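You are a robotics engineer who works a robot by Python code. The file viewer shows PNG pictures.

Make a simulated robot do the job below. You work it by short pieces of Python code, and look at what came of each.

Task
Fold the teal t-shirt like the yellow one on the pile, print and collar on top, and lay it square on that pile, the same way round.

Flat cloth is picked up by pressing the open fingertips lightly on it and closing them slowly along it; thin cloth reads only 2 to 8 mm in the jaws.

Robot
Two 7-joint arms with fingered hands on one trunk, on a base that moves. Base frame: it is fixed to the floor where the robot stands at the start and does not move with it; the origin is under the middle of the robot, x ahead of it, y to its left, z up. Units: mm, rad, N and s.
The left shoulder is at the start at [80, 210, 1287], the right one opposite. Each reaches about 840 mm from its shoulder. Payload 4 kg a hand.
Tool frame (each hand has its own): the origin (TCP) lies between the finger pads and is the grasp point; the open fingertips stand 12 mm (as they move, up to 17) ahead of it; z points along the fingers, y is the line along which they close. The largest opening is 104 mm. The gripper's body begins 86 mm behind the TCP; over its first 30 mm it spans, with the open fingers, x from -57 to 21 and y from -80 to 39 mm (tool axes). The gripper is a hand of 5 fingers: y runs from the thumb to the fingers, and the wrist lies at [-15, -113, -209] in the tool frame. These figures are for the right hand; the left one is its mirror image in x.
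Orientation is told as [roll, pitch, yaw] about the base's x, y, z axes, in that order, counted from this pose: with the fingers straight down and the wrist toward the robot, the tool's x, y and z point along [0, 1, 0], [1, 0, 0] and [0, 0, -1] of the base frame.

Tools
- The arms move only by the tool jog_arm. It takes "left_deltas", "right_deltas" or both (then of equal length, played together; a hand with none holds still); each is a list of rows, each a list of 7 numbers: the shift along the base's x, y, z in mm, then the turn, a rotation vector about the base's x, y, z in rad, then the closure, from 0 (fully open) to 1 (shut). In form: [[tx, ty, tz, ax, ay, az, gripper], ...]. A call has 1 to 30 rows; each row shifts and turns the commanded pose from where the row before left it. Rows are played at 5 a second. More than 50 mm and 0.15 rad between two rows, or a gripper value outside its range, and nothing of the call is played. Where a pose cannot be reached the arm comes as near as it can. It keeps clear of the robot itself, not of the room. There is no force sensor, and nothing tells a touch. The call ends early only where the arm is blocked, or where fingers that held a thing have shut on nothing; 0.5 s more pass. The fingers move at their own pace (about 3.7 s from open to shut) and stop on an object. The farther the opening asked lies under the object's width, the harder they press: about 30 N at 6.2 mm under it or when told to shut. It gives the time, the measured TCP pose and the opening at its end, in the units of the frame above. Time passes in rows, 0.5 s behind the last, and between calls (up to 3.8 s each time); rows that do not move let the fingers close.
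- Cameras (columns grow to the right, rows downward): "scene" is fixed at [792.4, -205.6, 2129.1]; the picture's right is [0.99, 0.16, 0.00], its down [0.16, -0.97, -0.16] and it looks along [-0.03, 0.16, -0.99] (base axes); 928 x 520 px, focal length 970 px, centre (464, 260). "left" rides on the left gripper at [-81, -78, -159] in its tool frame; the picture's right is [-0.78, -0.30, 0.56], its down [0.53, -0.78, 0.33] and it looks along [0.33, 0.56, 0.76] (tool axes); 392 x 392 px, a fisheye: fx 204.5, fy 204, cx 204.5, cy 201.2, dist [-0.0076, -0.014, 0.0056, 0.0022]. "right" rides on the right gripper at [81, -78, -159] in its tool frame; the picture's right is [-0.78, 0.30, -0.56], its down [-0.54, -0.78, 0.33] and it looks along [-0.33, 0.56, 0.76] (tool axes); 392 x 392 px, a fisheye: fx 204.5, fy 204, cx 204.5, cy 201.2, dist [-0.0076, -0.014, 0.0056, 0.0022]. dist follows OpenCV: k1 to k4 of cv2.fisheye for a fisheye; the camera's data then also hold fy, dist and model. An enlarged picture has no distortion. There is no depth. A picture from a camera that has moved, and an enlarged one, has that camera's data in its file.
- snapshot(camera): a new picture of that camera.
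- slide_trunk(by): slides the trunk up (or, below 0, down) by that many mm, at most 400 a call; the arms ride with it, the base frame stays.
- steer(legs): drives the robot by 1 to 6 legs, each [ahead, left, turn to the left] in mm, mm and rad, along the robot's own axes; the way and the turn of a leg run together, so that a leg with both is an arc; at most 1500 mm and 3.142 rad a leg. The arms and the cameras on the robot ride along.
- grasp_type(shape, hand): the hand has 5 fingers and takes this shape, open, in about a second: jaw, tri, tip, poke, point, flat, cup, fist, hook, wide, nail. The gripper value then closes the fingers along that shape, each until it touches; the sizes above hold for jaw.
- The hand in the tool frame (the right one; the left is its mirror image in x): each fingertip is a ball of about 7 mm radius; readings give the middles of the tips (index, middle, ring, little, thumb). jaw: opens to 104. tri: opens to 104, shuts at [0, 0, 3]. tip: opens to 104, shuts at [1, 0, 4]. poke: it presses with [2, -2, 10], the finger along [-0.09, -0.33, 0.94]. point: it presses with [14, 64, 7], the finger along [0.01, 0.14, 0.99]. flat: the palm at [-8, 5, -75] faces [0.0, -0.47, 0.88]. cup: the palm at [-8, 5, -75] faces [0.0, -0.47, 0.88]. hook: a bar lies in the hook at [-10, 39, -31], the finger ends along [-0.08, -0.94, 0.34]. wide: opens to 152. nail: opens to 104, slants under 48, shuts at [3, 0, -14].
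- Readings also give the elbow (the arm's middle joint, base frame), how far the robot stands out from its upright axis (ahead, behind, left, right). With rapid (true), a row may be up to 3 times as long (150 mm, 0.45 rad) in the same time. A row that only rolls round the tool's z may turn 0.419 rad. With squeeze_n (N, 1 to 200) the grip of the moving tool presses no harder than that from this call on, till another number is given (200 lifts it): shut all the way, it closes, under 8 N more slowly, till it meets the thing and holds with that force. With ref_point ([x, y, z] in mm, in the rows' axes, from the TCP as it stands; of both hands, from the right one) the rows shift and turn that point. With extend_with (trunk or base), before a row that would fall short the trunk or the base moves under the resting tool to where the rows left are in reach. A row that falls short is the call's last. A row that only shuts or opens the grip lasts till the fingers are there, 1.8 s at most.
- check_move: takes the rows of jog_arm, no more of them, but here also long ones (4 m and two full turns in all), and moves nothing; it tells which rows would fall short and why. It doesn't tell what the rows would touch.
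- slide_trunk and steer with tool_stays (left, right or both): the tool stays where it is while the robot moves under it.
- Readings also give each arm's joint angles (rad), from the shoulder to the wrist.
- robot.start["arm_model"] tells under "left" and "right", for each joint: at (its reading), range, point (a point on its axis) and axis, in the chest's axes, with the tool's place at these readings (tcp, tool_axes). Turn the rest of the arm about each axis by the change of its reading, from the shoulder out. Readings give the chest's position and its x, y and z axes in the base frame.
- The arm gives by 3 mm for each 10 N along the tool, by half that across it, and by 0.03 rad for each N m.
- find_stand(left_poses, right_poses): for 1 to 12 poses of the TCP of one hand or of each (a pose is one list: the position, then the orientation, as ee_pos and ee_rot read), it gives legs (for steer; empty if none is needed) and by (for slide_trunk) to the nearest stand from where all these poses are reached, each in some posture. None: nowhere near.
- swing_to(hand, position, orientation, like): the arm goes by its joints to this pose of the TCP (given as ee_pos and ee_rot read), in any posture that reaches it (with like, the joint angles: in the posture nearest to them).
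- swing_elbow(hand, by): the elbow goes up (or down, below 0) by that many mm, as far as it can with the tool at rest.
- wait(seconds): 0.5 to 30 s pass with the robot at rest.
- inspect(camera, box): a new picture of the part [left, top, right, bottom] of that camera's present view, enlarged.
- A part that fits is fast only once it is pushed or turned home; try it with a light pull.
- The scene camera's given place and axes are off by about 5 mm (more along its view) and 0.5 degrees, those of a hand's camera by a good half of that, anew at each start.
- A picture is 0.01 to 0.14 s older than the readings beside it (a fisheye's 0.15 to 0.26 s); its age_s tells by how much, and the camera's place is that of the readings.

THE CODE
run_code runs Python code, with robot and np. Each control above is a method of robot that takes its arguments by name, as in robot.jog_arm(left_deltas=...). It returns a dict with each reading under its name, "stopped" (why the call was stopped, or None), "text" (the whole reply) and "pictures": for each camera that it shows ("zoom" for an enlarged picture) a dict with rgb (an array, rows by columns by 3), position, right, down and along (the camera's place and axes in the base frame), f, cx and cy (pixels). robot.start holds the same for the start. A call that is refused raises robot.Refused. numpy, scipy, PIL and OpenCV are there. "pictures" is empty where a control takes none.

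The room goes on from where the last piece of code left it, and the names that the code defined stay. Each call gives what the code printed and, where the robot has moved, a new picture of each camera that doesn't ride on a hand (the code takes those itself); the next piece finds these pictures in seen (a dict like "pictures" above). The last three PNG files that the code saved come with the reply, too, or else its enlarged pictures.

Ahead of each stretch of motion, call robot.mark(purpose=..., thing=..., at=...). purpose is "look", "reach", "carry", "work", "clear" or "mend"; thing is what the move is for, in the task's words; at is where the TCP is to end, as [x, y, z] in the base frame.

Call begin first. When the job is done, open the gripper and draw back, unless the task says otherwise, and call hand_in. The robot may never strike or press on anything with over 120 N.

Request:
begin()

```text
The code runs in /workdir/runs/start0.
clock: 0.0
left_ee_pos: [542.1, 143.1, 1069.7]
left_ee_rot: [0.0, 0.002, 0.0]
left_finger_gap: 103.8
left_shape: jaw
left_fingertips: [[-6.9, 57.9, 2.8], [10.7, 58.8, 4.9], [27.4, 59.0, 0.2], [43.1, 56.4, -18.9], [0.5, -58.7, 2.0]]
left_joint angles: [-0.08, 0.67, -0.089, 1.766, -0.047, -1.796, 0.143]
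left_elbow: [250.0, 198.0, 1039.0]
right_ee_pos: [359.6, -231.7, 1040.2]
right_ee_rot: [-0.002, 0.0, 0.0]
right_finger_gap: 103.8
right_shape: jaw
right_fingertips: [[6.0, 58.2, 3.1], [-11.1, 59.4, 3.6], [-28.0, 59.3, -0.2], [-43.3, 57.0, -19.1], [0.6, -58.9, 2.5]]
right_joint angles: [-1.065, 0.862, 1.552, 2.431, -0.452, -1.792, -0.986]
right_elbow: [173.0, -1.0, 1091.0]
trunk travel left (down, up): [-662.0, 178.0]
robot x, y, heading: [0.6, 1.1, -0.0]
stands out: [620.0, 270.0, 280.0, 300.0]
chest position: [2.9, 0.3, 1286.6]
chest axes: [[1.0, 0.0, -0.0023], [0.0, 1.0, -0.0003], [0.0023, 0.0003, 1.0]]
at 0 s; pictures: scene
```

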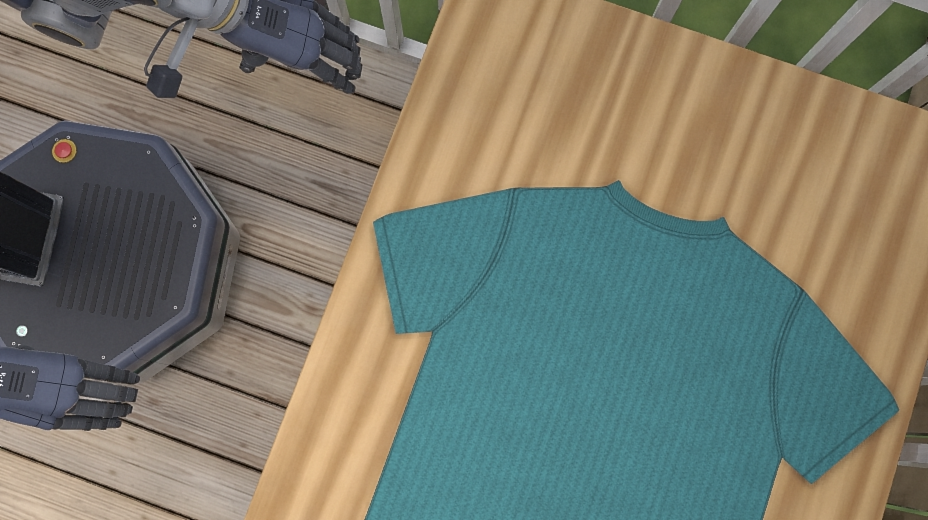

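```python
from PIL import Image
import json
print({k:v for k,v in robot.start.items() if k not in ('pictures','text')})
P={}
for c in ['scene','left','right']:
    r=robot.snapshot(camera=c)
    p=r['pictures'][c]; P[c]=p
    print(c,{k:v for k,v in p.items() if k!='rgb'})
    im=Image.fromarray(p['rgb'])
    if c!='scene': im=im.resize((980,980),Image.LANCZOS)
    im.save(c+'.png')
```

```text
{'stopped': None, 'clock': 0.0, 'left_ee_pos': [542.1, 143.1, 1069.7], 'left_ee_rot': [0.0, 0.002, 0.0], 'left_finger_gap': 103.8, 'left_shape': 'jaw', 'left_fingertips': [[-6.9, 57.9, 2.8], [10.7, 58.8, 4.9], [27.4, 59.0, 0.2], [43.1, 56.4, -18.9], [0.5, -58.7, 2.0]], 'left_joint angles': [-0.08, 0.67, -0.089, 1.766, -0.047, -1.796, 0.143], 'left_elbow': [250.0, 198.0, 1039.0], 'right_ee_pos': [359.6, -231.7, 1040.2], 'right_ee_rot': [-0.002, 0.0, 0.0], 'right_finger_gap': 103.8, 'right_shape': 'jaw', 'right_fingertips': [[6.0, 58.2, 3.1], [-11.1, 59.4, 3.6], [-28.0, 59.3, -0.2], [-43.3, 57.0, -19.1], [0.6, -58.9, 2.5]], 'right_joint angles': [-1.065, 0.862, 1.552, 2.431, -0.452, -1.792, -0.986], 'right_elbow': [173.0, -1.0, 1091.0], 'trunk travel left (down, up)': [-662.0, 178.0], 'robot x, y, heading': [0.6, 1.1, -0.0], 'stands out': [620.0, 270.0, 280.0, 300.0], 'chest position': [2.9, 0.3, 1286.6], 'chest axes': [[1.0, 0.0, -0.0023], [0.0, 1.0, -0.0003], [0.0023, 0.0003, 1.0]], 'arm_model': {'left': {'at': [-0.08046, 0.67073, -0.08954, 1.76662, -0.04712, -1.79577, 0.14329], 'range': [[-1.8675, 1.8675], [-1.15192, 2.16421], [-2.56563, 2.56563], [0.03491, 2.56563], [-2.86234, 2.86234], [-2.00713, 2.00713], [-3.00197, 3.00197]], 'point': [[76.9, 209.7, 70.3], [77.1, 209.7, 0.3], [133.0, 205.2, -70.0], [248.1, 197.8, -246.7], [293.7, 186.0, -160.7], [422.9, 157.5, -5.4], [465.3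, 157.5, -61.2]], 'axis': [[-0.0023, -0.0003, 1.0], [-0.0804, -0.9968, -0.0004], [-0.6214, 0.0498, 0.7819], [-0.1498, -0.9871, -0.0562], [-0.6335, 0.1394, -0.7611], [-0.1139, -0.9897, -0.0865], [-0.6047, -0.0001, 0.7965]], 'slides': [False, False, False, False, False, False, False], 'tcp': [537.2, 142.5, -214.2], 'tool_axes': [[0.0001, 1.0, 0.0002], [1.0, -0.0001, 0.0036], [0.0036, 0.0002, -1.0]]}, 'right': {'at': [-1.06535, 0.86149, 1.5523, 2.43089, -0.45152, -1.79333, -0.98611], 'range': [[-1.8675, 1.8675], [-1.15192, 2.16421], [-2.56563, 2.56563], [0.03491, 2.56563], [-2.86234, 2.86234], [-2.00713, 2.00713], [-3.00197, 3.00197]], 'point': [[76.9, -210.3, 70.2], [77.1, -210.3, 0.2], [110.3, -150.5, -58.3], [170.1, -1.6, -195.2], [180.3, -81.1, -138.6], [240.4, -246.8, -36.0], [282.8, -246.9, -91.7]], 'axis': [[0.0023, 0.0003, -1.0], [0.875, -0.4842, 0.0019], [0.3689, 0.6641, -0.6502], [-0.2974, -0.5785, -0.7596], [0.2949, -0.8123, 0.5032], [-0.6638, -0.5529, -0.5036], [0.6053, -0.0017, -0.796]], 'slides': [False, False, False, False, False, False, False], 'tcp': [354.8, -232.2, -244.7], 'tool_axes': [[0.0001, 1.0, -0.0021], [1.0, -0.0001, 0.0043], [0.0043, -0.0021, -1.0]]}}}
scene {'position': array([ 792.4, -205.6, 2129.1]), 'right': array([0.9869, 0.1611, 0.    ]), 'down': array([ 0.159 , -0.9743, -0.1595]), 'along': array([-0.0257,  0.1575, -0.9872]), 'f': 970.3, 'cx': 464.0, 'cy': 260.0, 'age_s': 0.076}
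left {'position': array([ 463.9,   63.5, 1229.7]), 'right': array([-0.2971, -0.776 , -0.5563]), 'down': array([-0.777 ,  0.5352, -0.3316]), 'along': array([ 0.5551,  0.3338, -0.7619]), 'f': 204.5, 'cx': 204.5, 'cy': 201.2, 'fy': 204.0, 'dist': array([-0.0076, -0.014 ,  0.0056,  0.0022]), 'model': 'fisheye', 'age_s': 0.217}
right {'position': array([ 281.2, -150.7, 1199.7]), 'right': array([ 0.2958, -0.775 ,  0.5585]), 'down': array([-0.7773, -0.5352, -0.331 ]), 'along': array([ 0.5554, -0.3362, -0.7606]), 'f': 204.5, 'cx': 204.5, 'cy': 201.2, 'fy': 204.0, 'dist': array([-0.0076, -0.014 ,  0.0056,  0.0022]), 'model': 'fisheye', 'age_s': 0.197}
at 0 s; pictures: scene.png, left.png, right.png
```

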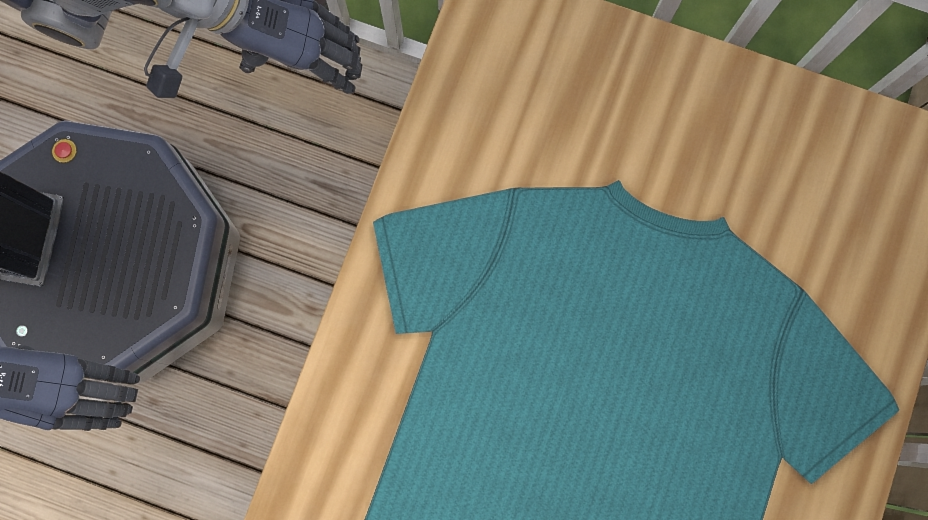

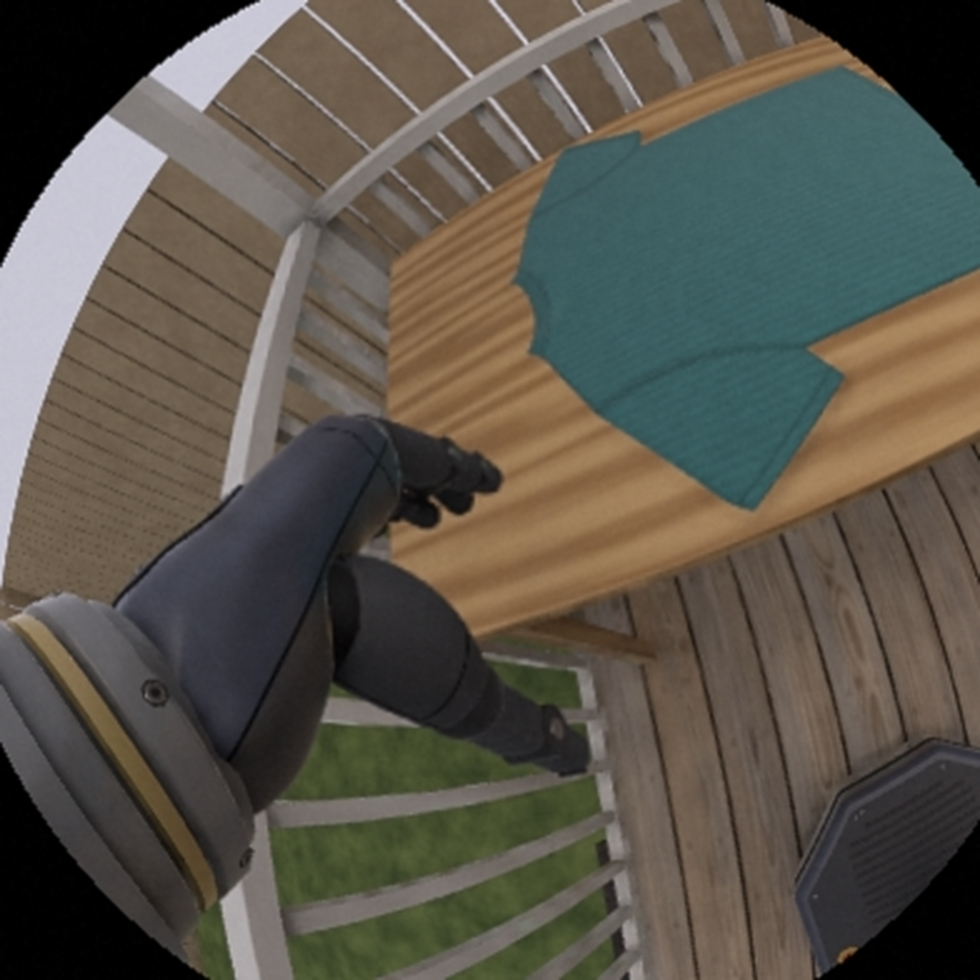

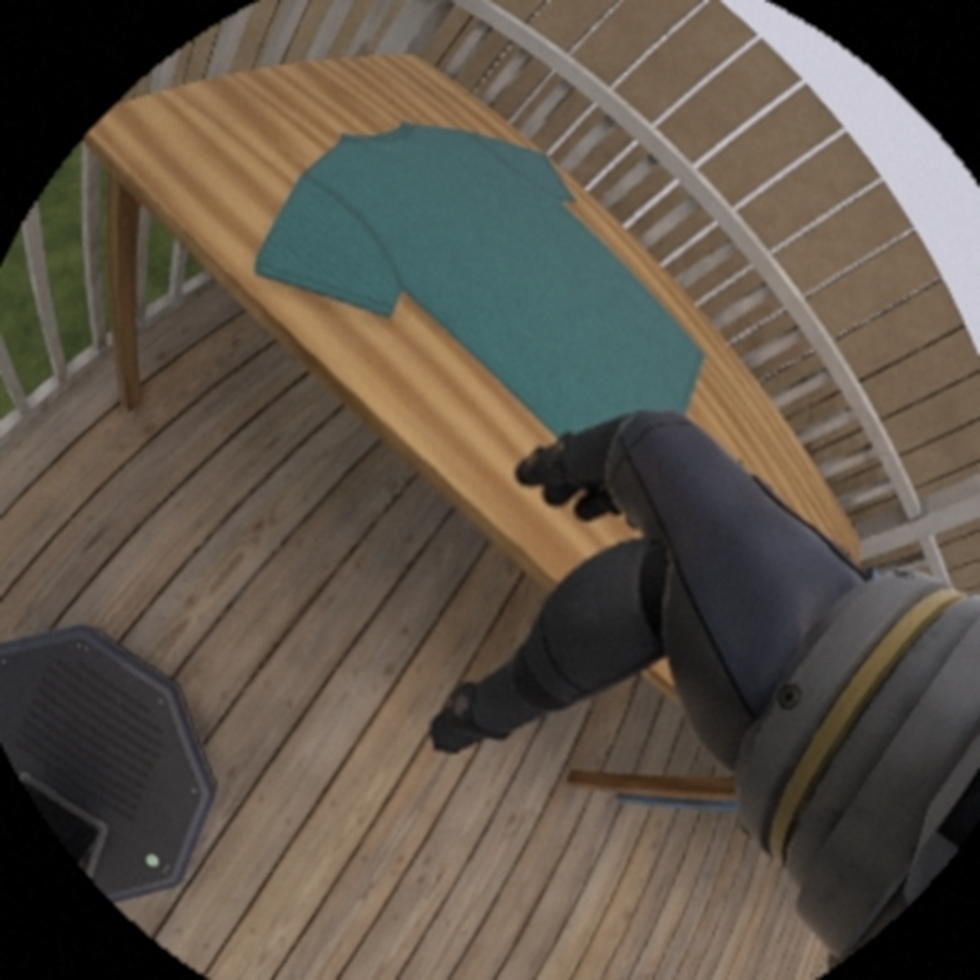

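```python
import cv2
def ray(p,u,v):
    u=np.asarray(u,float); v=np.asarray(v,float)
    if p.get('model')=='fisheye':
        x=(u-p['cx'])/p['f']; y=(v-p['cy'])/p['fy']
        td=np.hypot(x,y); th=td.copy(); k=p['dist']
        for i in range(10):
            th=td/(1+k[0]*th**2+k[1]*th**4+k[2]*th**6+k[3]*th**8)
        s=np.sin(th)/np.maximum(td,1e-9)
        d=np.stack([x*s,y*s,np.cos(th)],-1)
    else:
        d=np.stack([(u-p['cx'])/p['f'],(v-p['cy'])/p.get('fy',p['f']),np.ones_like(u)],-1)
    R=np.stack([p['right'],p['down'],p['along']])
    d=d@R
    return d/np.linalg.norm(d,axis=-1,keepdims=True)
def proj(p,X):
    X=np.asarray(X,float)
    R=np.stack([p['right'],p['down'],p['along']])
    d=(X-p['position'])@R.T
    if p.get('model')=='fisheye':
        r=np.hypot(d[...,0],d[...,1]); th=np.arctan2(r,d[...,2]); k=p['dist']
        td=th*(1+k[0]*th**2+k[1]*th**4+k[2]*th**6+k[3]*th**8)
        s=td/np.maximum(r,1e-9)
        return np.stack([p['cx']+p['f']*d[...,0]*s,p['cy']+p['fy']*d[...,1]*s],-1)
    z=np.where(d[...,2]>1e-3,d[...,2],1e-3)
    return np.stack([p['cx']+p['f']*d[...,0]/z,p['cy']+p.get('fy',p['f'])*d[...,1]/z],-1)
def onz(p,u,v,z):
    d=ray(p,u,v); t=(z-p['position'][2])/d[...,2]
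    return p['position']+d*np.asarray(t)[...,None]
def tri(obs):
    A=np.zeros((3,3));b=np.zeros(3)
    for p,u,v in obs:
        d=ray(p,u,v); M=np.eye(3)-np.outer(d,d); A+=M;b+=M@p['position']
    X=np.linalg.solve(A,b)
    res=[np.linalg.norm(np.cross(X-p['position'],ray(p,u,v))) for p,u,v in obs]
    return X,res
k=2.5
f=lambda u,v:((u+.5)/k-.5,(v+.5)/k-.5)
pts={'nsl_top':((374,222),(752,511),(256,271)),
'nsl_bot':((397,334),(845,377),(390,318)),
'narm':((432,332),(808,347),(402,294)),
'ncol':((619,180),(531,351),(342,135)),
'fcol':((724,217),(514,281),(408,124)),
'fsl_top':((899,409),(563,150),(547,154)),
'fsl_bot':((812,484),(640,130),(576,202)),
}
for n,(s,l,r_) in pts.items():
    X,res=tri([(P['scene'],*s),(P['left'],*f(*l)),(P['right'],*f(*r_))])
    print(n,X.round(1),np.round(res,1))
```

```text
nsl_top [626.6  37.7 801.3] [1.8 5.  6.6]
nsl_bot [ 683.6 -111.1  798.6] [1.5 2.9 3.9]
narm [ 731.1 -102.4  798.2] [3.3 0.8 3.9]
ncol [956.9 149.3 798.9] [5.4 2.6 7. ]
fcol [1109.3  116.4  799.5] [ 9.   3.8 12.5]
fsl_top [1370.7 -104.5  805.6] [3.8 4.8 8.5]
fsl_bot [1265.7 -220.   803.3] [2.  2.7 4. ]
at 0 s; pictures: none, as the robot has not moved
```

```python
def ortho(p,z,x0,x1,y0,y1,s=1.0,T=None,grid=100):
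    # picture: up = +x, left = +y  (in frame T: (origin, ex, ey))
    xs=np.arange(x1,x0,-s); ys=np.arange(y1,y0,-s)
    XX,YY=np.meshgrid(xs,ys,indexing='ij')
    if T is None: X=np.stack([XX,YY,np.full_like(XX,z,dtype=float)],-1)
    else:
        o,ex,ey=T
        X=np.stack([o[0]+XX*ex[0]+YY*ey[0],o[1]+XX*ex[1]+YY*ey[1],np.full_like(XX,z,dtype=float)],-1)
    uv=proj(p,X).astype(np.float32)
    im=cv2.remap(p['rgb'],uv[...,0],uv[...,1],cv2.INTER_CUBIC,borderValue=0)
    im=np.ascontiguousarray(im)
    if grid:
        ov=im.copy()
        for x in np.arange(np.ceil(x0/grid)*grid,x1,grid):
            r=int(round((x1-x)/s)); cv2.line(ov,(0,r),(im.shape[1],r),(255,255,255),1); cv2.putText(im,str(int(x)),(2,r-2),0,0.4,(255,0,0),1);cv2.putText(ov,str(int(x)),(2,r-2),0,0.4,(255,0,0),1)
        for y in np.arange(np.ceil(y0/grid)*grid,y1,grid):
            c=int(round((y1-y)/s)); cv2.line(ov,(c,0),(c,im.shape[0]),(255,255,255),1); cv2.putText(im,str(int(y)),(c+2,12),0,0.4,(255,0,0),1);cv2.putText(ov,str(int(y)),(c+2,12),0,0.4,(255,0,0),1)
        im=cv2.addWeighted(im,0.75,ov,0.25,0)
    return im
for c in P:
    Image.fromarray(ortho(P[c],798,0,1700,-1500,600,2.0)).save('o_'+c+'.png')
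```

```text
at 0 s; pictures: o_scene.png, o_left.png, o_right.png
```

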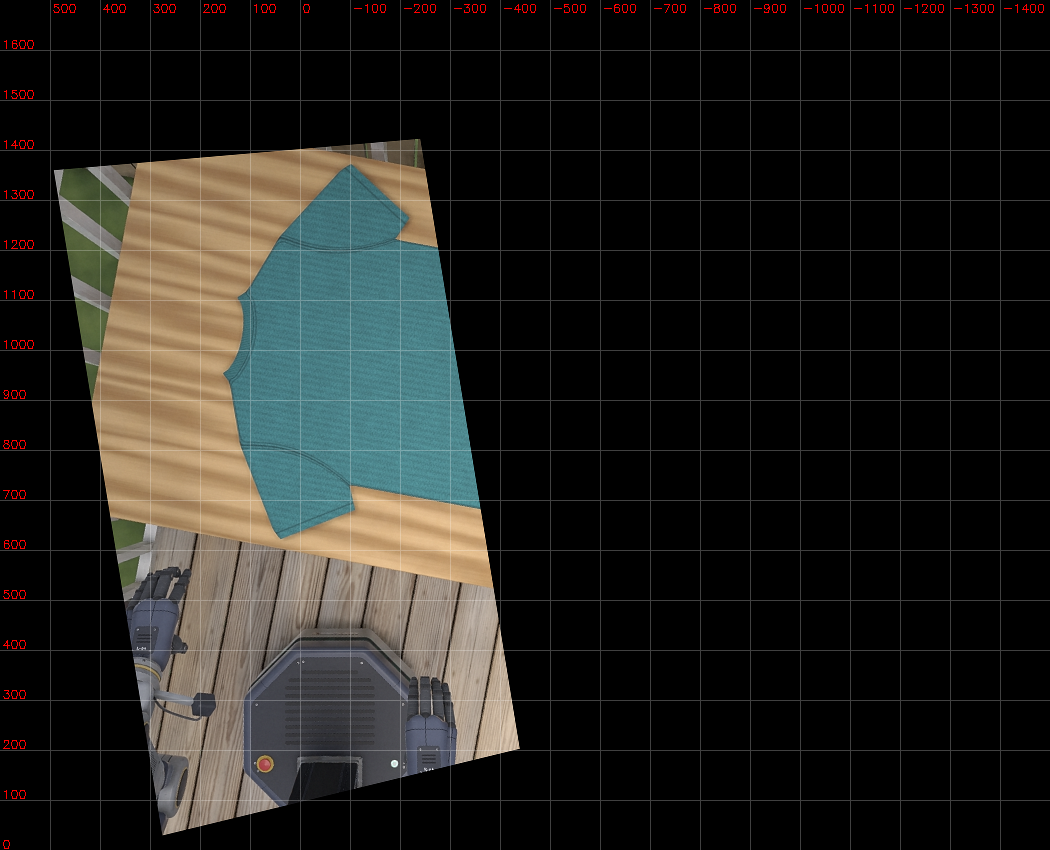

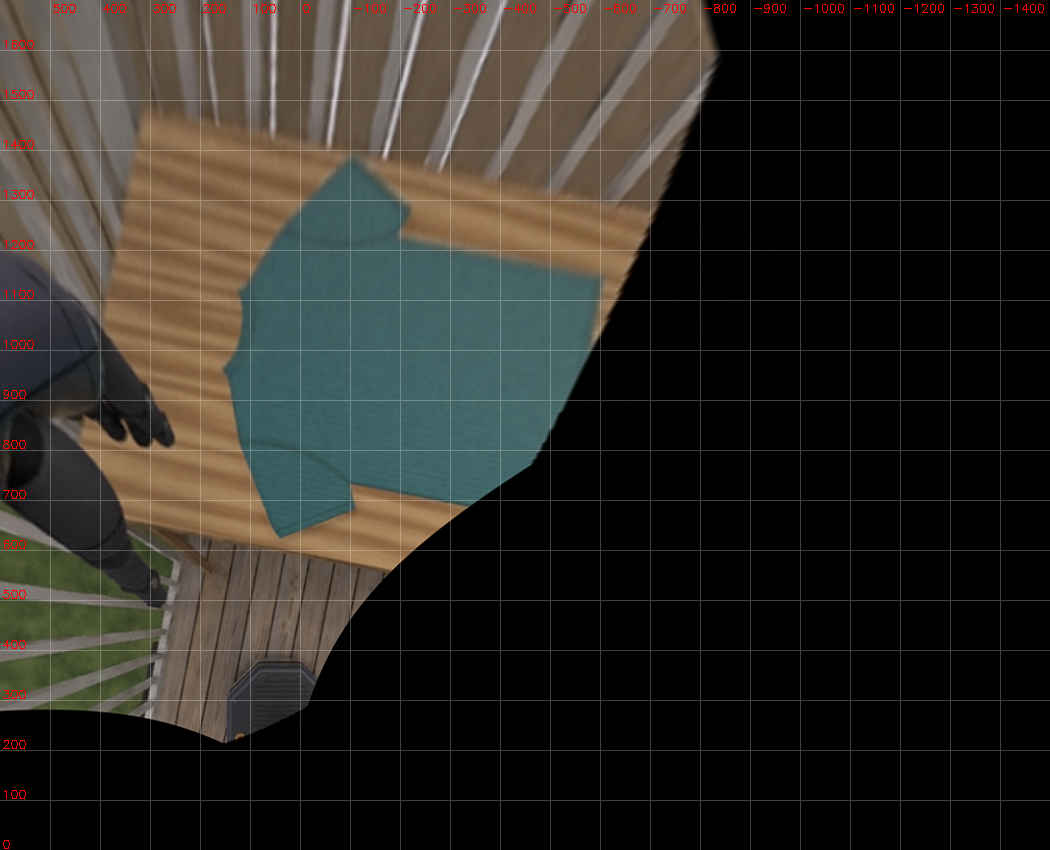

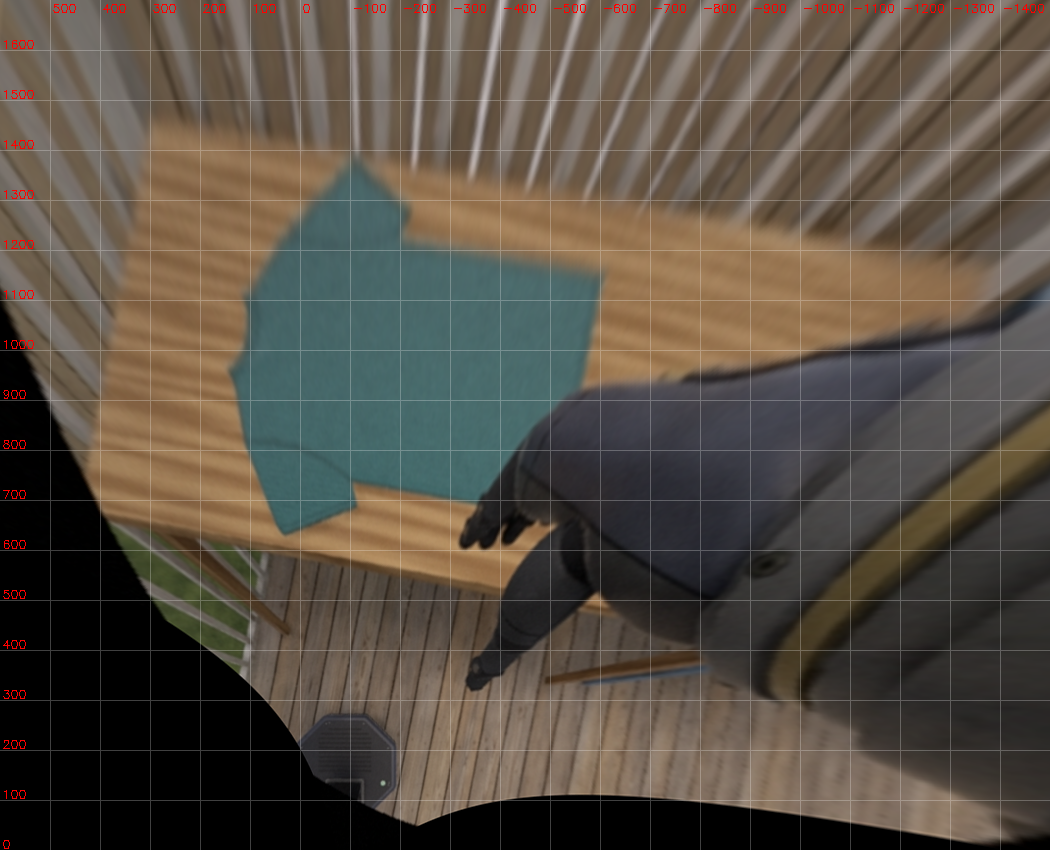

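```python
a=robot.inspect(camera='right',box=[200,230,360,390])['pictures']['zoom']
print({k:v for k,v in a.items() if k!='rgb'},a['rgb'].shape)
b=robot.inspect(camera='right',box=[180,100,380,300])['pictures']['zoom']
c=robot.inspect(camera='scene',box=[0,0,460,440])['pictures']['zoom']
for n,q in zip('abc',(a,b,c)): Image.fromarray(q['rgb']).save(n+'.png')
```

```text
{'position': array([ 281.2, -150.7, 1199.7]), 'right': array([ 0.2958, -0.775 ,  0.5585]), 'down': array([-0.7773, -0.5352, -0.331 ]), 'along': array([ 0.5554, -0.3362, -0.7606]), 'f': 180.1, 'cx': 5.6, 'cy': 5.6, 'age_s': 0.197} (392, 392, 3)
at 0 s; pictures: a.png, b.png, c.png
```

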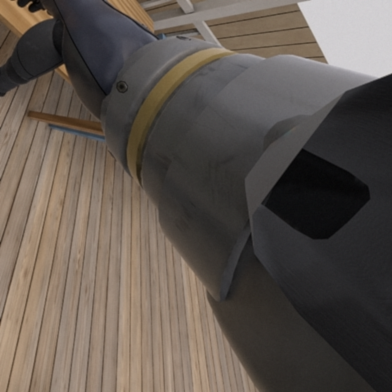

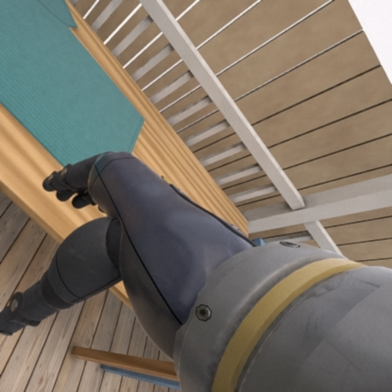

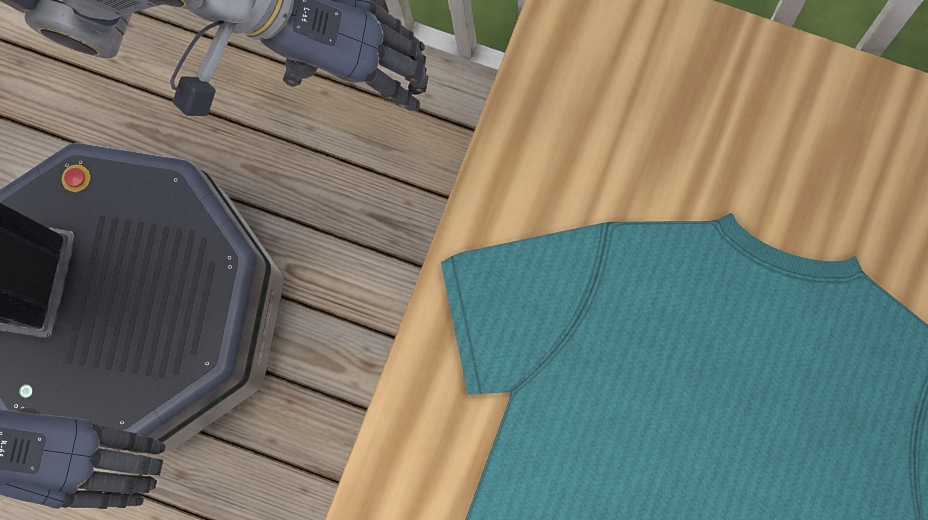

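```python
from scipy.spatial.transform import Rotation as Rot, Slerp
R0=np.array([[0,1,0],[1,0,0],[0,0,-1.]]).T
def Rm(rpy): return Rot.from_euler('xyz',rpy).as_matrix()@R0
def rpy_of(R): return Rot.from_matrix(R@R0.T).as_euler('xyz')
CAM={}
for h in ('left','right'):
    R=Rm(robot.start[h+'_ee_rot']); t=np.array(robot.start[h+'_ee_pos']); p=P[h]
    CAM[h]=dict(pos=R.T@(p['position']-t),right=R.T@p['right'],down=R.T@p['down'],along=R.T@p['along'])
    print(h,CAM[h])
def cam_at(h,pos,rpy):
    R=Rm(rpy); c=CAM[h]; q={k:v for k,v in P[h].items() if k!='rgb'}
    q.update(position=np.array(pos)+R@c['pos'],right=R@c['right'],down=R@c['down'],along=R@c['along'])
    return q
def preview(h,pos,rpy,polys):
    q=cam_at(h,pos,rpy); im=P[h]['rgb'].copy()
    for poly in polys:
        poly=np.array(poly,float); pts=np.concatenate([np.linspace(poly[i],poly[(i+1)%len(poly)],20) for i in range(len(poly))])
        cv2.polylines(im,[proj(q,pts).astype(np.int32)],True,(255,0,0),1)
    return im
th=np.radians(-10.8); eu=np.array([np.cos(th),np.sin(th)]); ev=np.array([-np.sin(th),np.cos(th)])
def W(u,v,z): return np.array([*(u*eu+v*ev),z])
def UV(X): X=np.asarray(X); return np.stack([X[...,:2]@eu,X[...,:2]@ev],-1)
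reg=[W(585,-400,798),W(1400,-400,798),W(1400,-1150,798),W(585,-1150,798)]
ims=[preview('right',pos,rpy,[reg]) for pos,rpy in [((480,-450,1150),(0,0,-0.8)),((450,-400,1120),(0,0,-1.0)),((520,-520,1150),(0,0,-0.6))]]
Image.fromarray(np.hstack(ims)).save('a.png')
for n,(u,v) in dict(colA=(60,197),colB=(45,285)).items():
    for z in (200,300,400): print(n,z,onz(P['scene'],u,v,z).round())
print(onz(P['scene'],240,235,100),onz(P['scene'],225,228,250))
```

```text
left {'pos': array([ -79.6       ,  -78.51984339, -159.8432801 ]), 'right': array([-0.776     , -0.29598681,  0.55689309]), 'down': array([ 0.5352    , -0.77633525,  0.33315334]), 'along': array([0.3338    , 0.55662269, 0.76078828])}
right {'pos': array([  80.68083821,  -78.4       , -159.66168089]), 'right': array([-0.77611545,  0.2958    , -0.55694888]), 'down': array([-0.53453693, -0.7773    ,  0.33206974]), 'along': array([-0.33467813,  0.5554    ,  0.76127088])}
colA 200 [-90.  98. 200.]
colA 300 [-44.  82. 300.]
colA 400 [  1.  66. 400.]
colB 200 [-79. -83. 200.]
colB 300 [-34. -90. 300.]
colB 400 [ 11. -96. 400.]
[260.65362958  94.53074688 100.        ] [267.99450021  81.35440779 250.        ]
at 0 s; pictures: a.png
```

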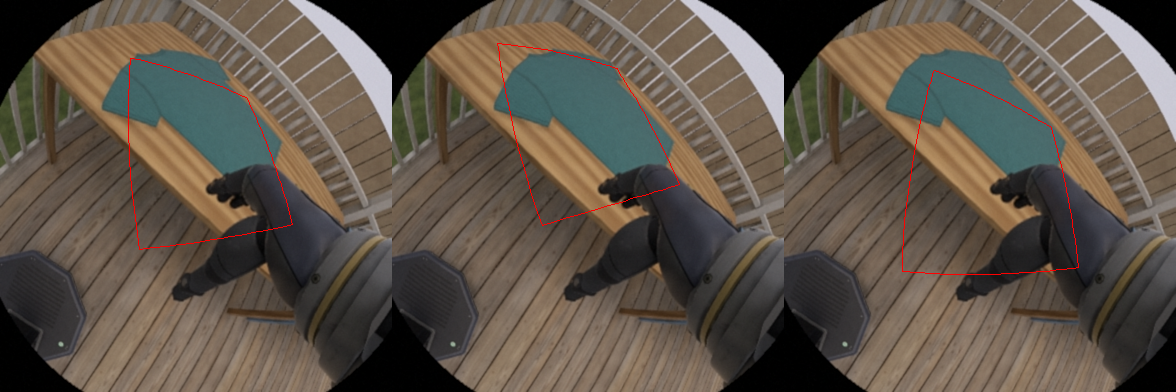

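```python
ST=dict(robot.start)
CMD={h:[np.array(ST[h+'_ee_pos']),Rm(ST[h+'_ee_rot']),0.0] for h in ('left','right')}
def seg(p0,R0_,g0,p1,R1,g1,n):
    rv=Rot.from_matrix(R1@R0_.T).as_rotvec()
    out=[]
    for i in range(1,n+1):
        s=i/n
        out.append((p0+(p1-p0)*s,Rot.from_rotvec(rv*s).as_matrix()@R0_,g0+(g1-g0)*s))
    return out
def nrows(p0,Ra,p1,Rb,step=45,astep=0.14):
    return int(max(1,np.ceil(np.linalg.norm(p1-p0)/step),np.ceil(Rot.from_matrix(Rb@Ra.T).magnitude()/astep)))
def to_rows(start,poses):
    rows=[];p,R,_=start
    for q,Q,g in poses:
        rows.append([*map(float,q-p),*map(float,Rot.from_matrix(Q@R.T).as_rotvec()),float(np.clip(g,0,1))]); p,R=q,Q
    return rows
def show(r):
    for k in ('stopped','clock','left_ee_pos','left_ee_rot','left_finger_gap','left_elbow','left_joint angles','right_ee_pos','right_ee_rot','right_finger_gap','right_elbow','right_joint angles','robot x, y, heading','chest position'):
        if k in r: print(k,r[k])
p1=np.array([540,-560,1150.]);R1=Rm([0,0,-1.05])
ps=seg(*CMD['right'],p1,R1,0,nrows(CMD['right'][0],CMD['right'][1],p1,R1))
rows=to_rows(CMD['right'],ps)
r=robot.check_move(right_deltas=rows); print(r['text']); print([k for k in r])
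Image.fromarray(preview('right',p1,[0,0,-1.05],[reg])).save('a.png')
```

```text
every row is in reach
right fingertips at the last pose, as now bent (base frame): [[573.0, -608.0, 1147.0], [558.0, -617.0, 1146.0], [544.0, -626.0, 1151.0], [530.0, -631.0, 1170.0], [509.0, -509.0, 1148.0]]
['stopped', 'text', 'every row is in reach', 'right fingertips at the last pose, as now bent (base frame)', 'pictures']
at 0 s; pictures: scene, a.png
```

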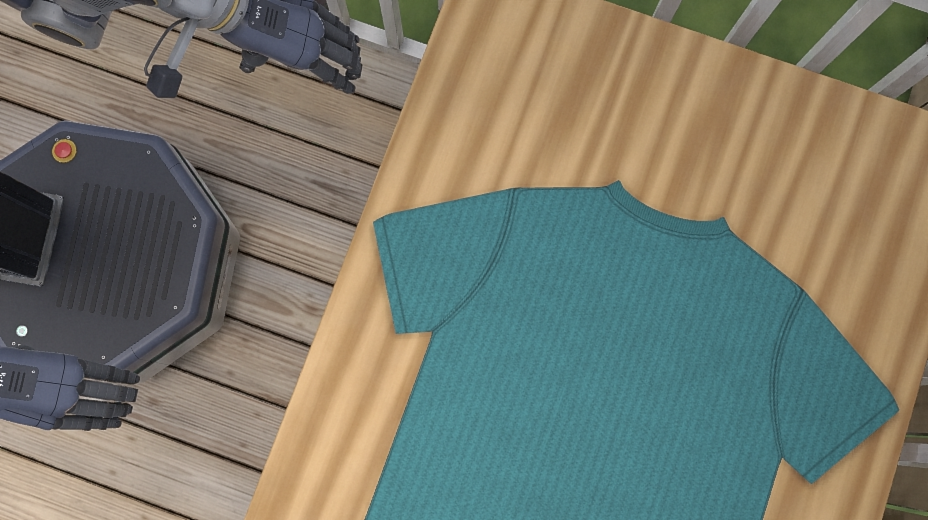

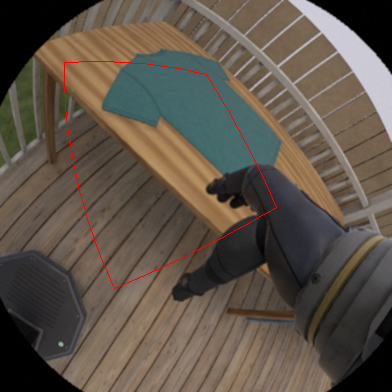

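```python
robot.mark(purpose="look",thing="the yellow t-shirt on the pile",at=p1.tolist())
r=robot.jog_arm(right_deltas=rows); show(r); CMD['right']=[p1,R1,0.0]; ST.update(r)
def snap(c,name=None,k=2.5):
    p=robot.snapshot(camera=c)['pictures'][c]
    if name:
        im=Image.fromarray(p['rgb'])
        if c!='scene': im=im.resize((int(392*k),int(392*k)),Image.LANCZOS)
        im.save(name)
    return p
L1=snap('right','a.png')
T=(np.zeros(2),eu,ev)
Image.fromarray(ortho(L1,798,500,1500,-1300,100,1.4,T)).save('b.png')
```

```text
stopped None
clock 2.3
left_ee_pos [542.3, 141.4, 1070.2]
left_ee_rot [0.002, 0.002, 0.0]
left_finger_gap 103.8
left_elbow [251.0, 198.0, 1039.0]
left_joint angles [-0.08, 0.672, -0.089, 1.77, -0.047, -1.801, 0.143]
right_ee_pos [539.3, -563.4, 1150.4]
right_ee_rot [-0.003, 0.0, -1.051]
right_finger_gap 103.8
right_elbow [374.0, -218.0, 1226.0]
right_joint angles [0.086, 1.405, 1.011, 1.206, -1.119, -1.37, -0.096]
robot x, y, heading [0.6, 1.1, -0.0]
chest position [4.1, -1.8, 1286.1]
at 2 s; pictures: scene, a.png, b.png
```

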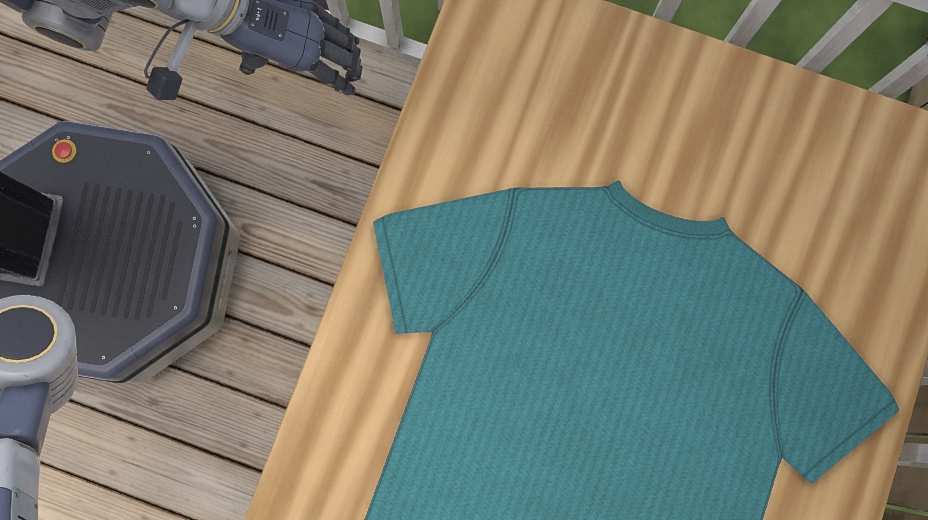

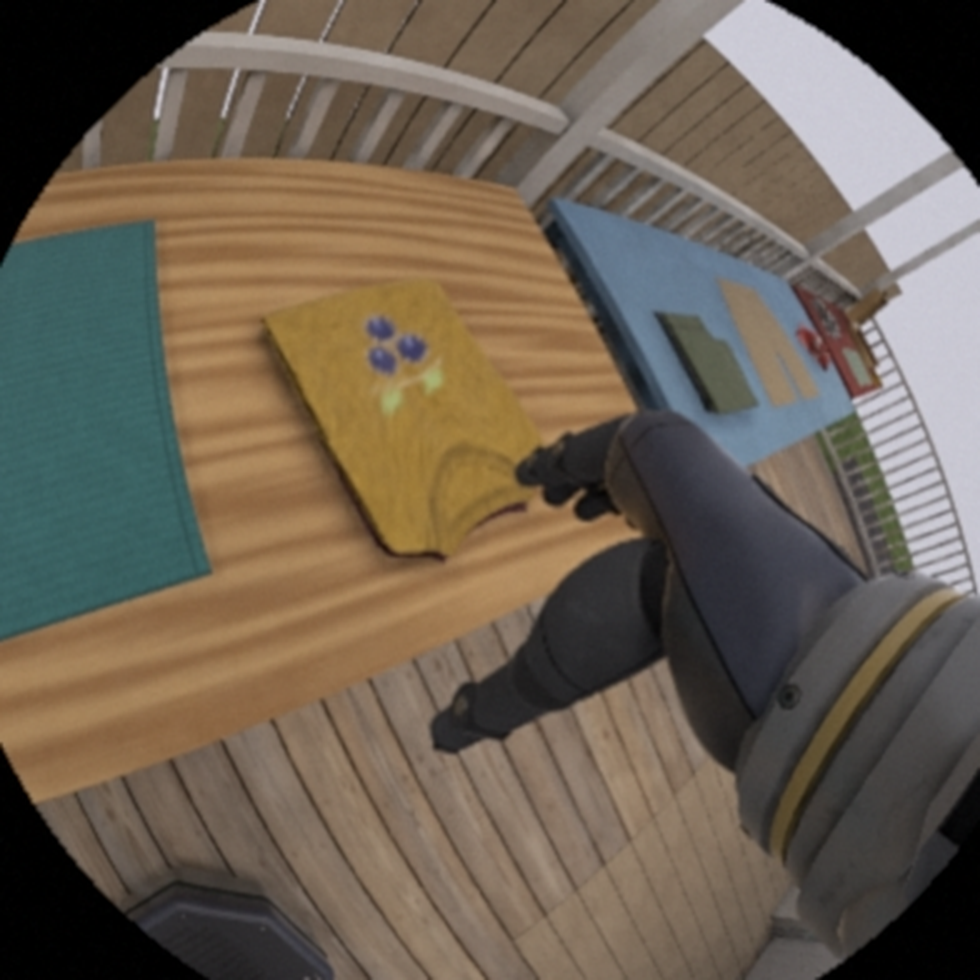

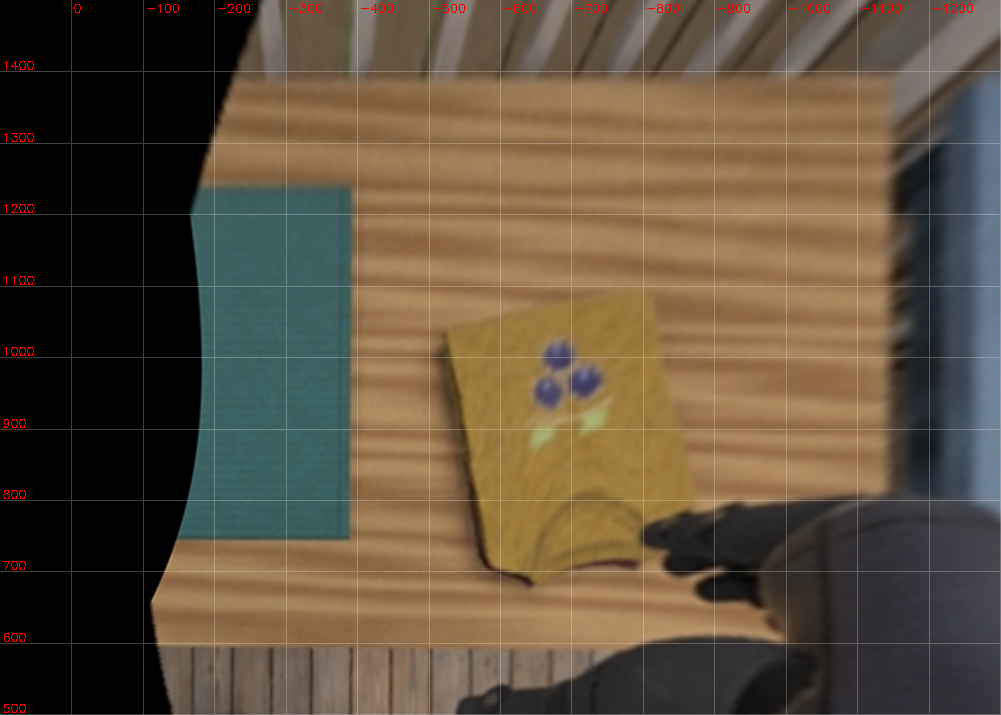

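```python
def zoom(c,box,name=None,k=2.5):
    p=robot.inspect(camera=c,box=list(map(int,box)))['pictures']['zoom']
    if name:
        im=Image.fromarray(p['rgb'])
        if c!='scene': im=im.resize((int(im.width*k),int(im.height*k)),Image.LANCZOS)
        im.save(name)
    return p
Z1=zoom('right',[95,100,235,240],'a.png')
Z2=zoom('right',[135,170,205,240],'b.png')
Z3=zoom('right',[95,110,165,180],'c.png')
for z in (Z1,Z2,Z3): print({k:v for k,v in z.items() if k!='rgb'})
```

```text
{'position': array([ 570.8, -455.3, 1309.8]), 'right': array([-0.5248, -0.6419,  0.559 ]), 'down': array([-0.851 ,  0.4078, -0.3309]), 'along': array([-0.0155, -0.6494, -0.7603]), 'f': 473.0, 'cx': 313.7, 'cy': 290.4, 'age_s': 0.19}
{'position': array([ 570.8, -455.3, 1309.8]), 'right': array([-0.5248, -0.6419,  0.559 ]), 'down': array([-0.851 ,  0.4078, -0.3309]), 'along': array([-0.0155, -0.6494, -0.7603]), 'f': 1083.7, 'cx': 388.7, 'cy': 174.1, 'age_s': 0.19}
{'position': array([ 570.8, -455.3, 1309.8]), 'right': array([-0.5248, -0.6419,  0.559 ]), 'down': array([-0.851 ,  0.4078, -0.3309]), 'along': array([-0.0155, -0.6494, -0.7603]), 'f': 865.7, 'cx': 561.8, 'cy': 476.2, 'age_s': 0.19}
at 2 s; pictures: a.png, b.png, c.png
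```

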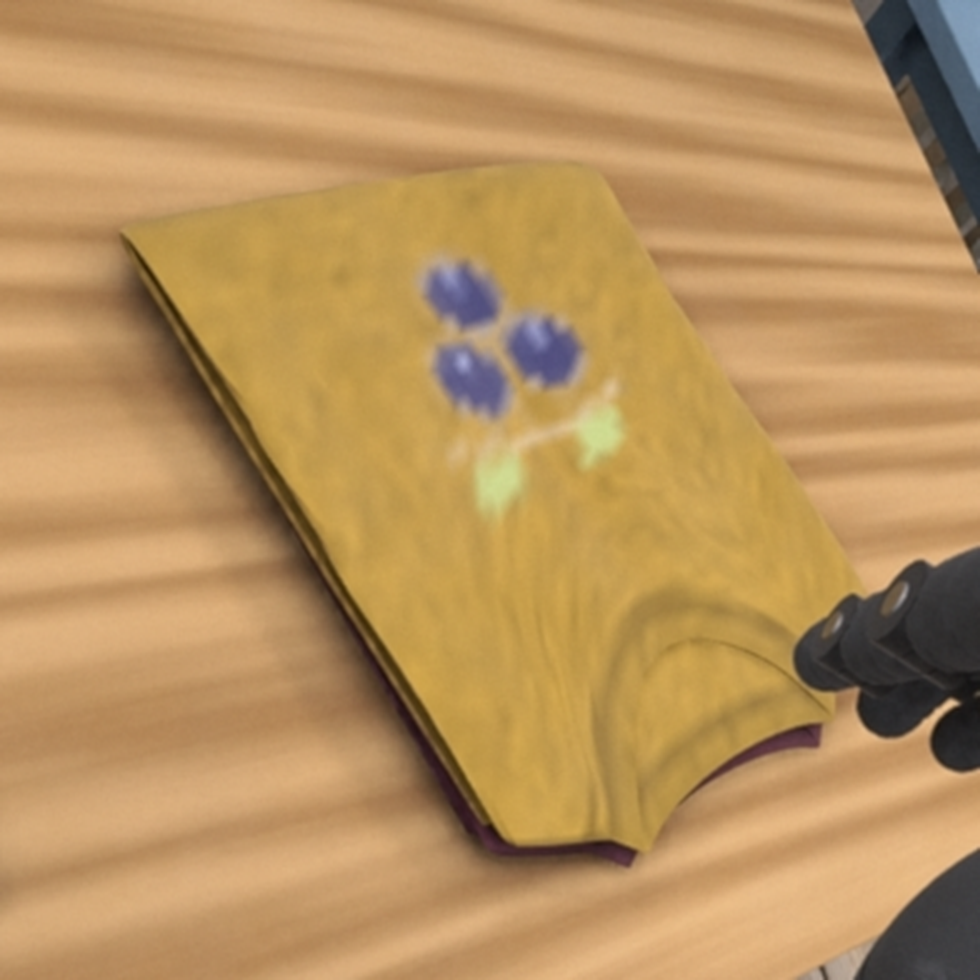

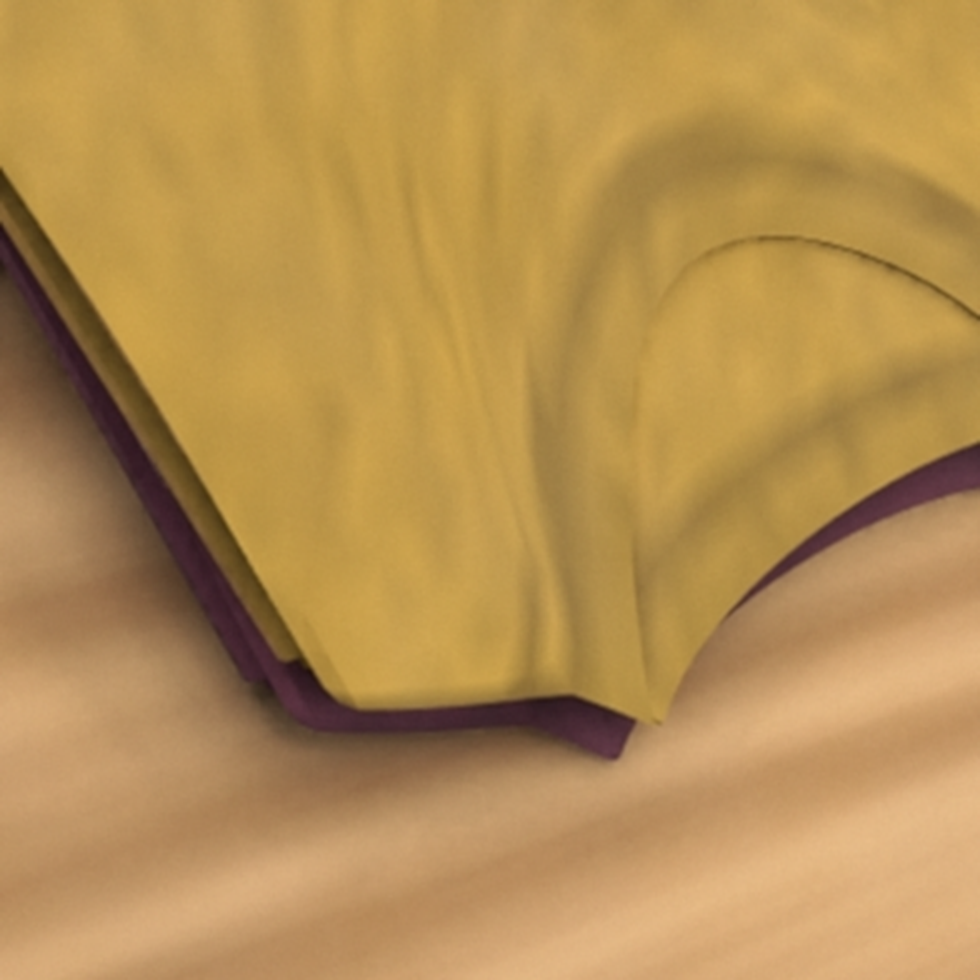

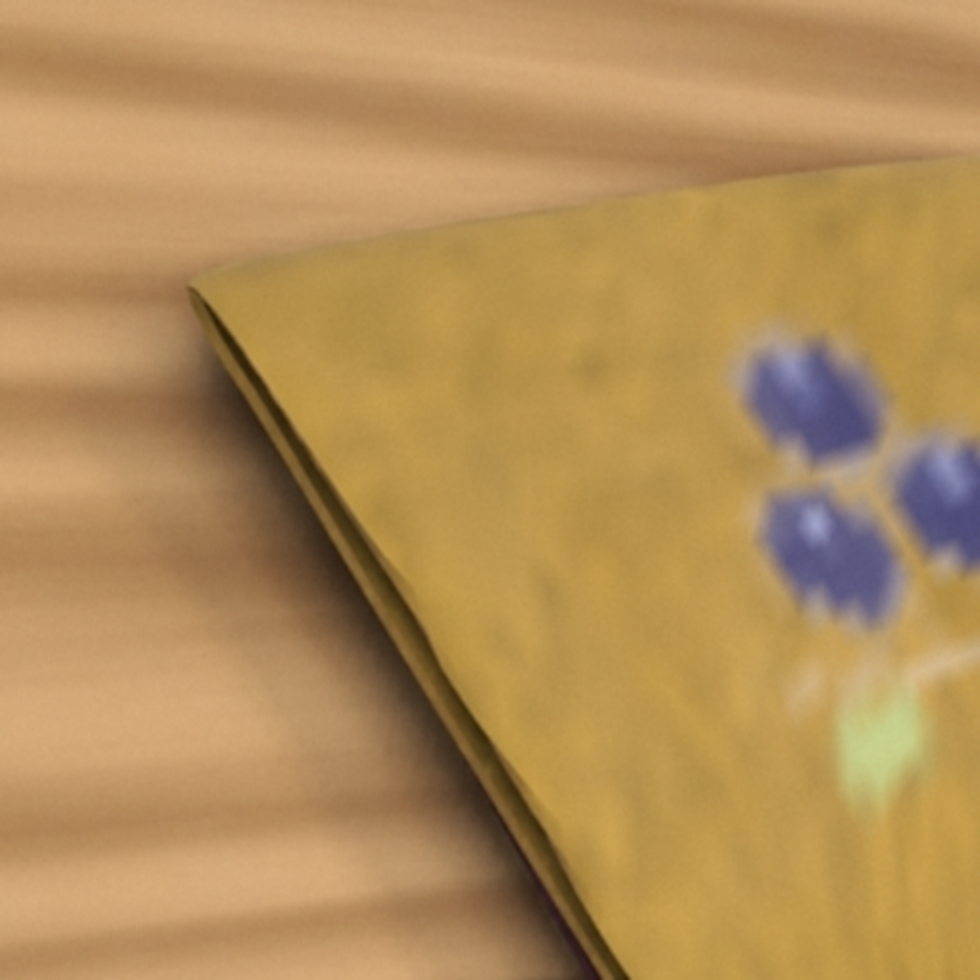

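```python
k=2.5
f=lambda u,v:((u+.5)/k-.5,(v+.5)/k-.5)
ypts=dict(foldL=(121,232),foldR=(598,170),shL=(510,843),colL=(648,853),colR=(833,715),sideR=(860,590),sideL=(330,560))
for z in (815,825,835):
    Q={n:UV(onz(Z1,*f(*p),z)) for n,p in ypts.items()}
    print(z,{n:q.round().tolist() for n,q in Q.items()})
    d=Q['foldL']-Q['shL']; L=np.linalg.norm(d); d/=L; nrm=np.array([-d[1],d[0]])
    print('  side angle',np.degrees(np.arctan2(d[1],d[0])),'len',L,'width',(Q['foldL']-Q['foldR'])@nrm,(Q['shL']-Q['sideR'])@nrm,'collar w',np.linalg.norm(Q['colL']-Q['colR']),'tot',(Q['foldL']-Q['colL'])@d,(Q['foldR']-Q['colR'])@d)
Image.fromarray(ortho(Z1,825,620,1120,-920,-440,0.55,T,50)).save('a.png')
Image.fromarray(ortho(P['scene'],799,550,1420,-250,400,0.9,T,50)).save('b.png')
Z4=zoom('right',[0,70,110,270])
Image.fromarray(ortho(Z4,799,550,1420,-500,-100,0.9,T,50)).save('c.png')
for n,(s,l,r_) in pts.items(): print(n,UV(onz(P['scene'],*s,799)).round())
```

```text
815 {'foldL': [1021.0, -516.0], 'foldR': [1073.0, -797.0], 'shL': [704.0, -580.0], 'colL': [678.0, -645.0], 'colR': [713.0, -794.0], 'sideR': [781.0, -855.0], 'sideL': [852.0, -550.0]}
  side angle 11.444865551469794 len 323.6495372446638 width 285.30318093718813 284.9225322734667 collar w 152.37691487678134 tot 362.78055282812466 352.5982849107884
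825 {'foldL': [1014.0, -512.0], 'foldR': [1065.0, -787.0], 'shL': [703.0, -575.0], 'colL': [677.0, -639.0], 'colR': [712.0, -784.0], 'sideR': [778.0, -845.0], 'sideL': [848.0, -546.0]}
  side angle 11.44486555146979 len 317.10851991958964 width 279.53715060296827 279.16419491951643 collar w 149.29734909511635 tot 355.44869040233385 345.47220801283373
835 {'foldL': [1006.0, -509.0], 'foldR': [1056.0, -778.0], 'shL': [702.0, -571.0], 'colL': [676.0, -633.0], 'colR': [710.0, -775.0], 'sideR': [775.0, -835.0], 'sideL': [844.0, -542.0]}
  side angle 11.4448655514698 len 310.5675025945156 width 273.77112026874875 273.40585756556595 collar w 146.21778331345132 tot 348.116827976543 338.3461311148794
nsl_top [607. 156.]
nsl_bot [692.  20.]
narm [736.  39.]
ncol [909. 330.]
fcol [1064.  330.]
fsl_top [1367.  159.]
fsl_bot [1285.   23.]
at 2 s; pictures: a.png, b.png, c.png
```

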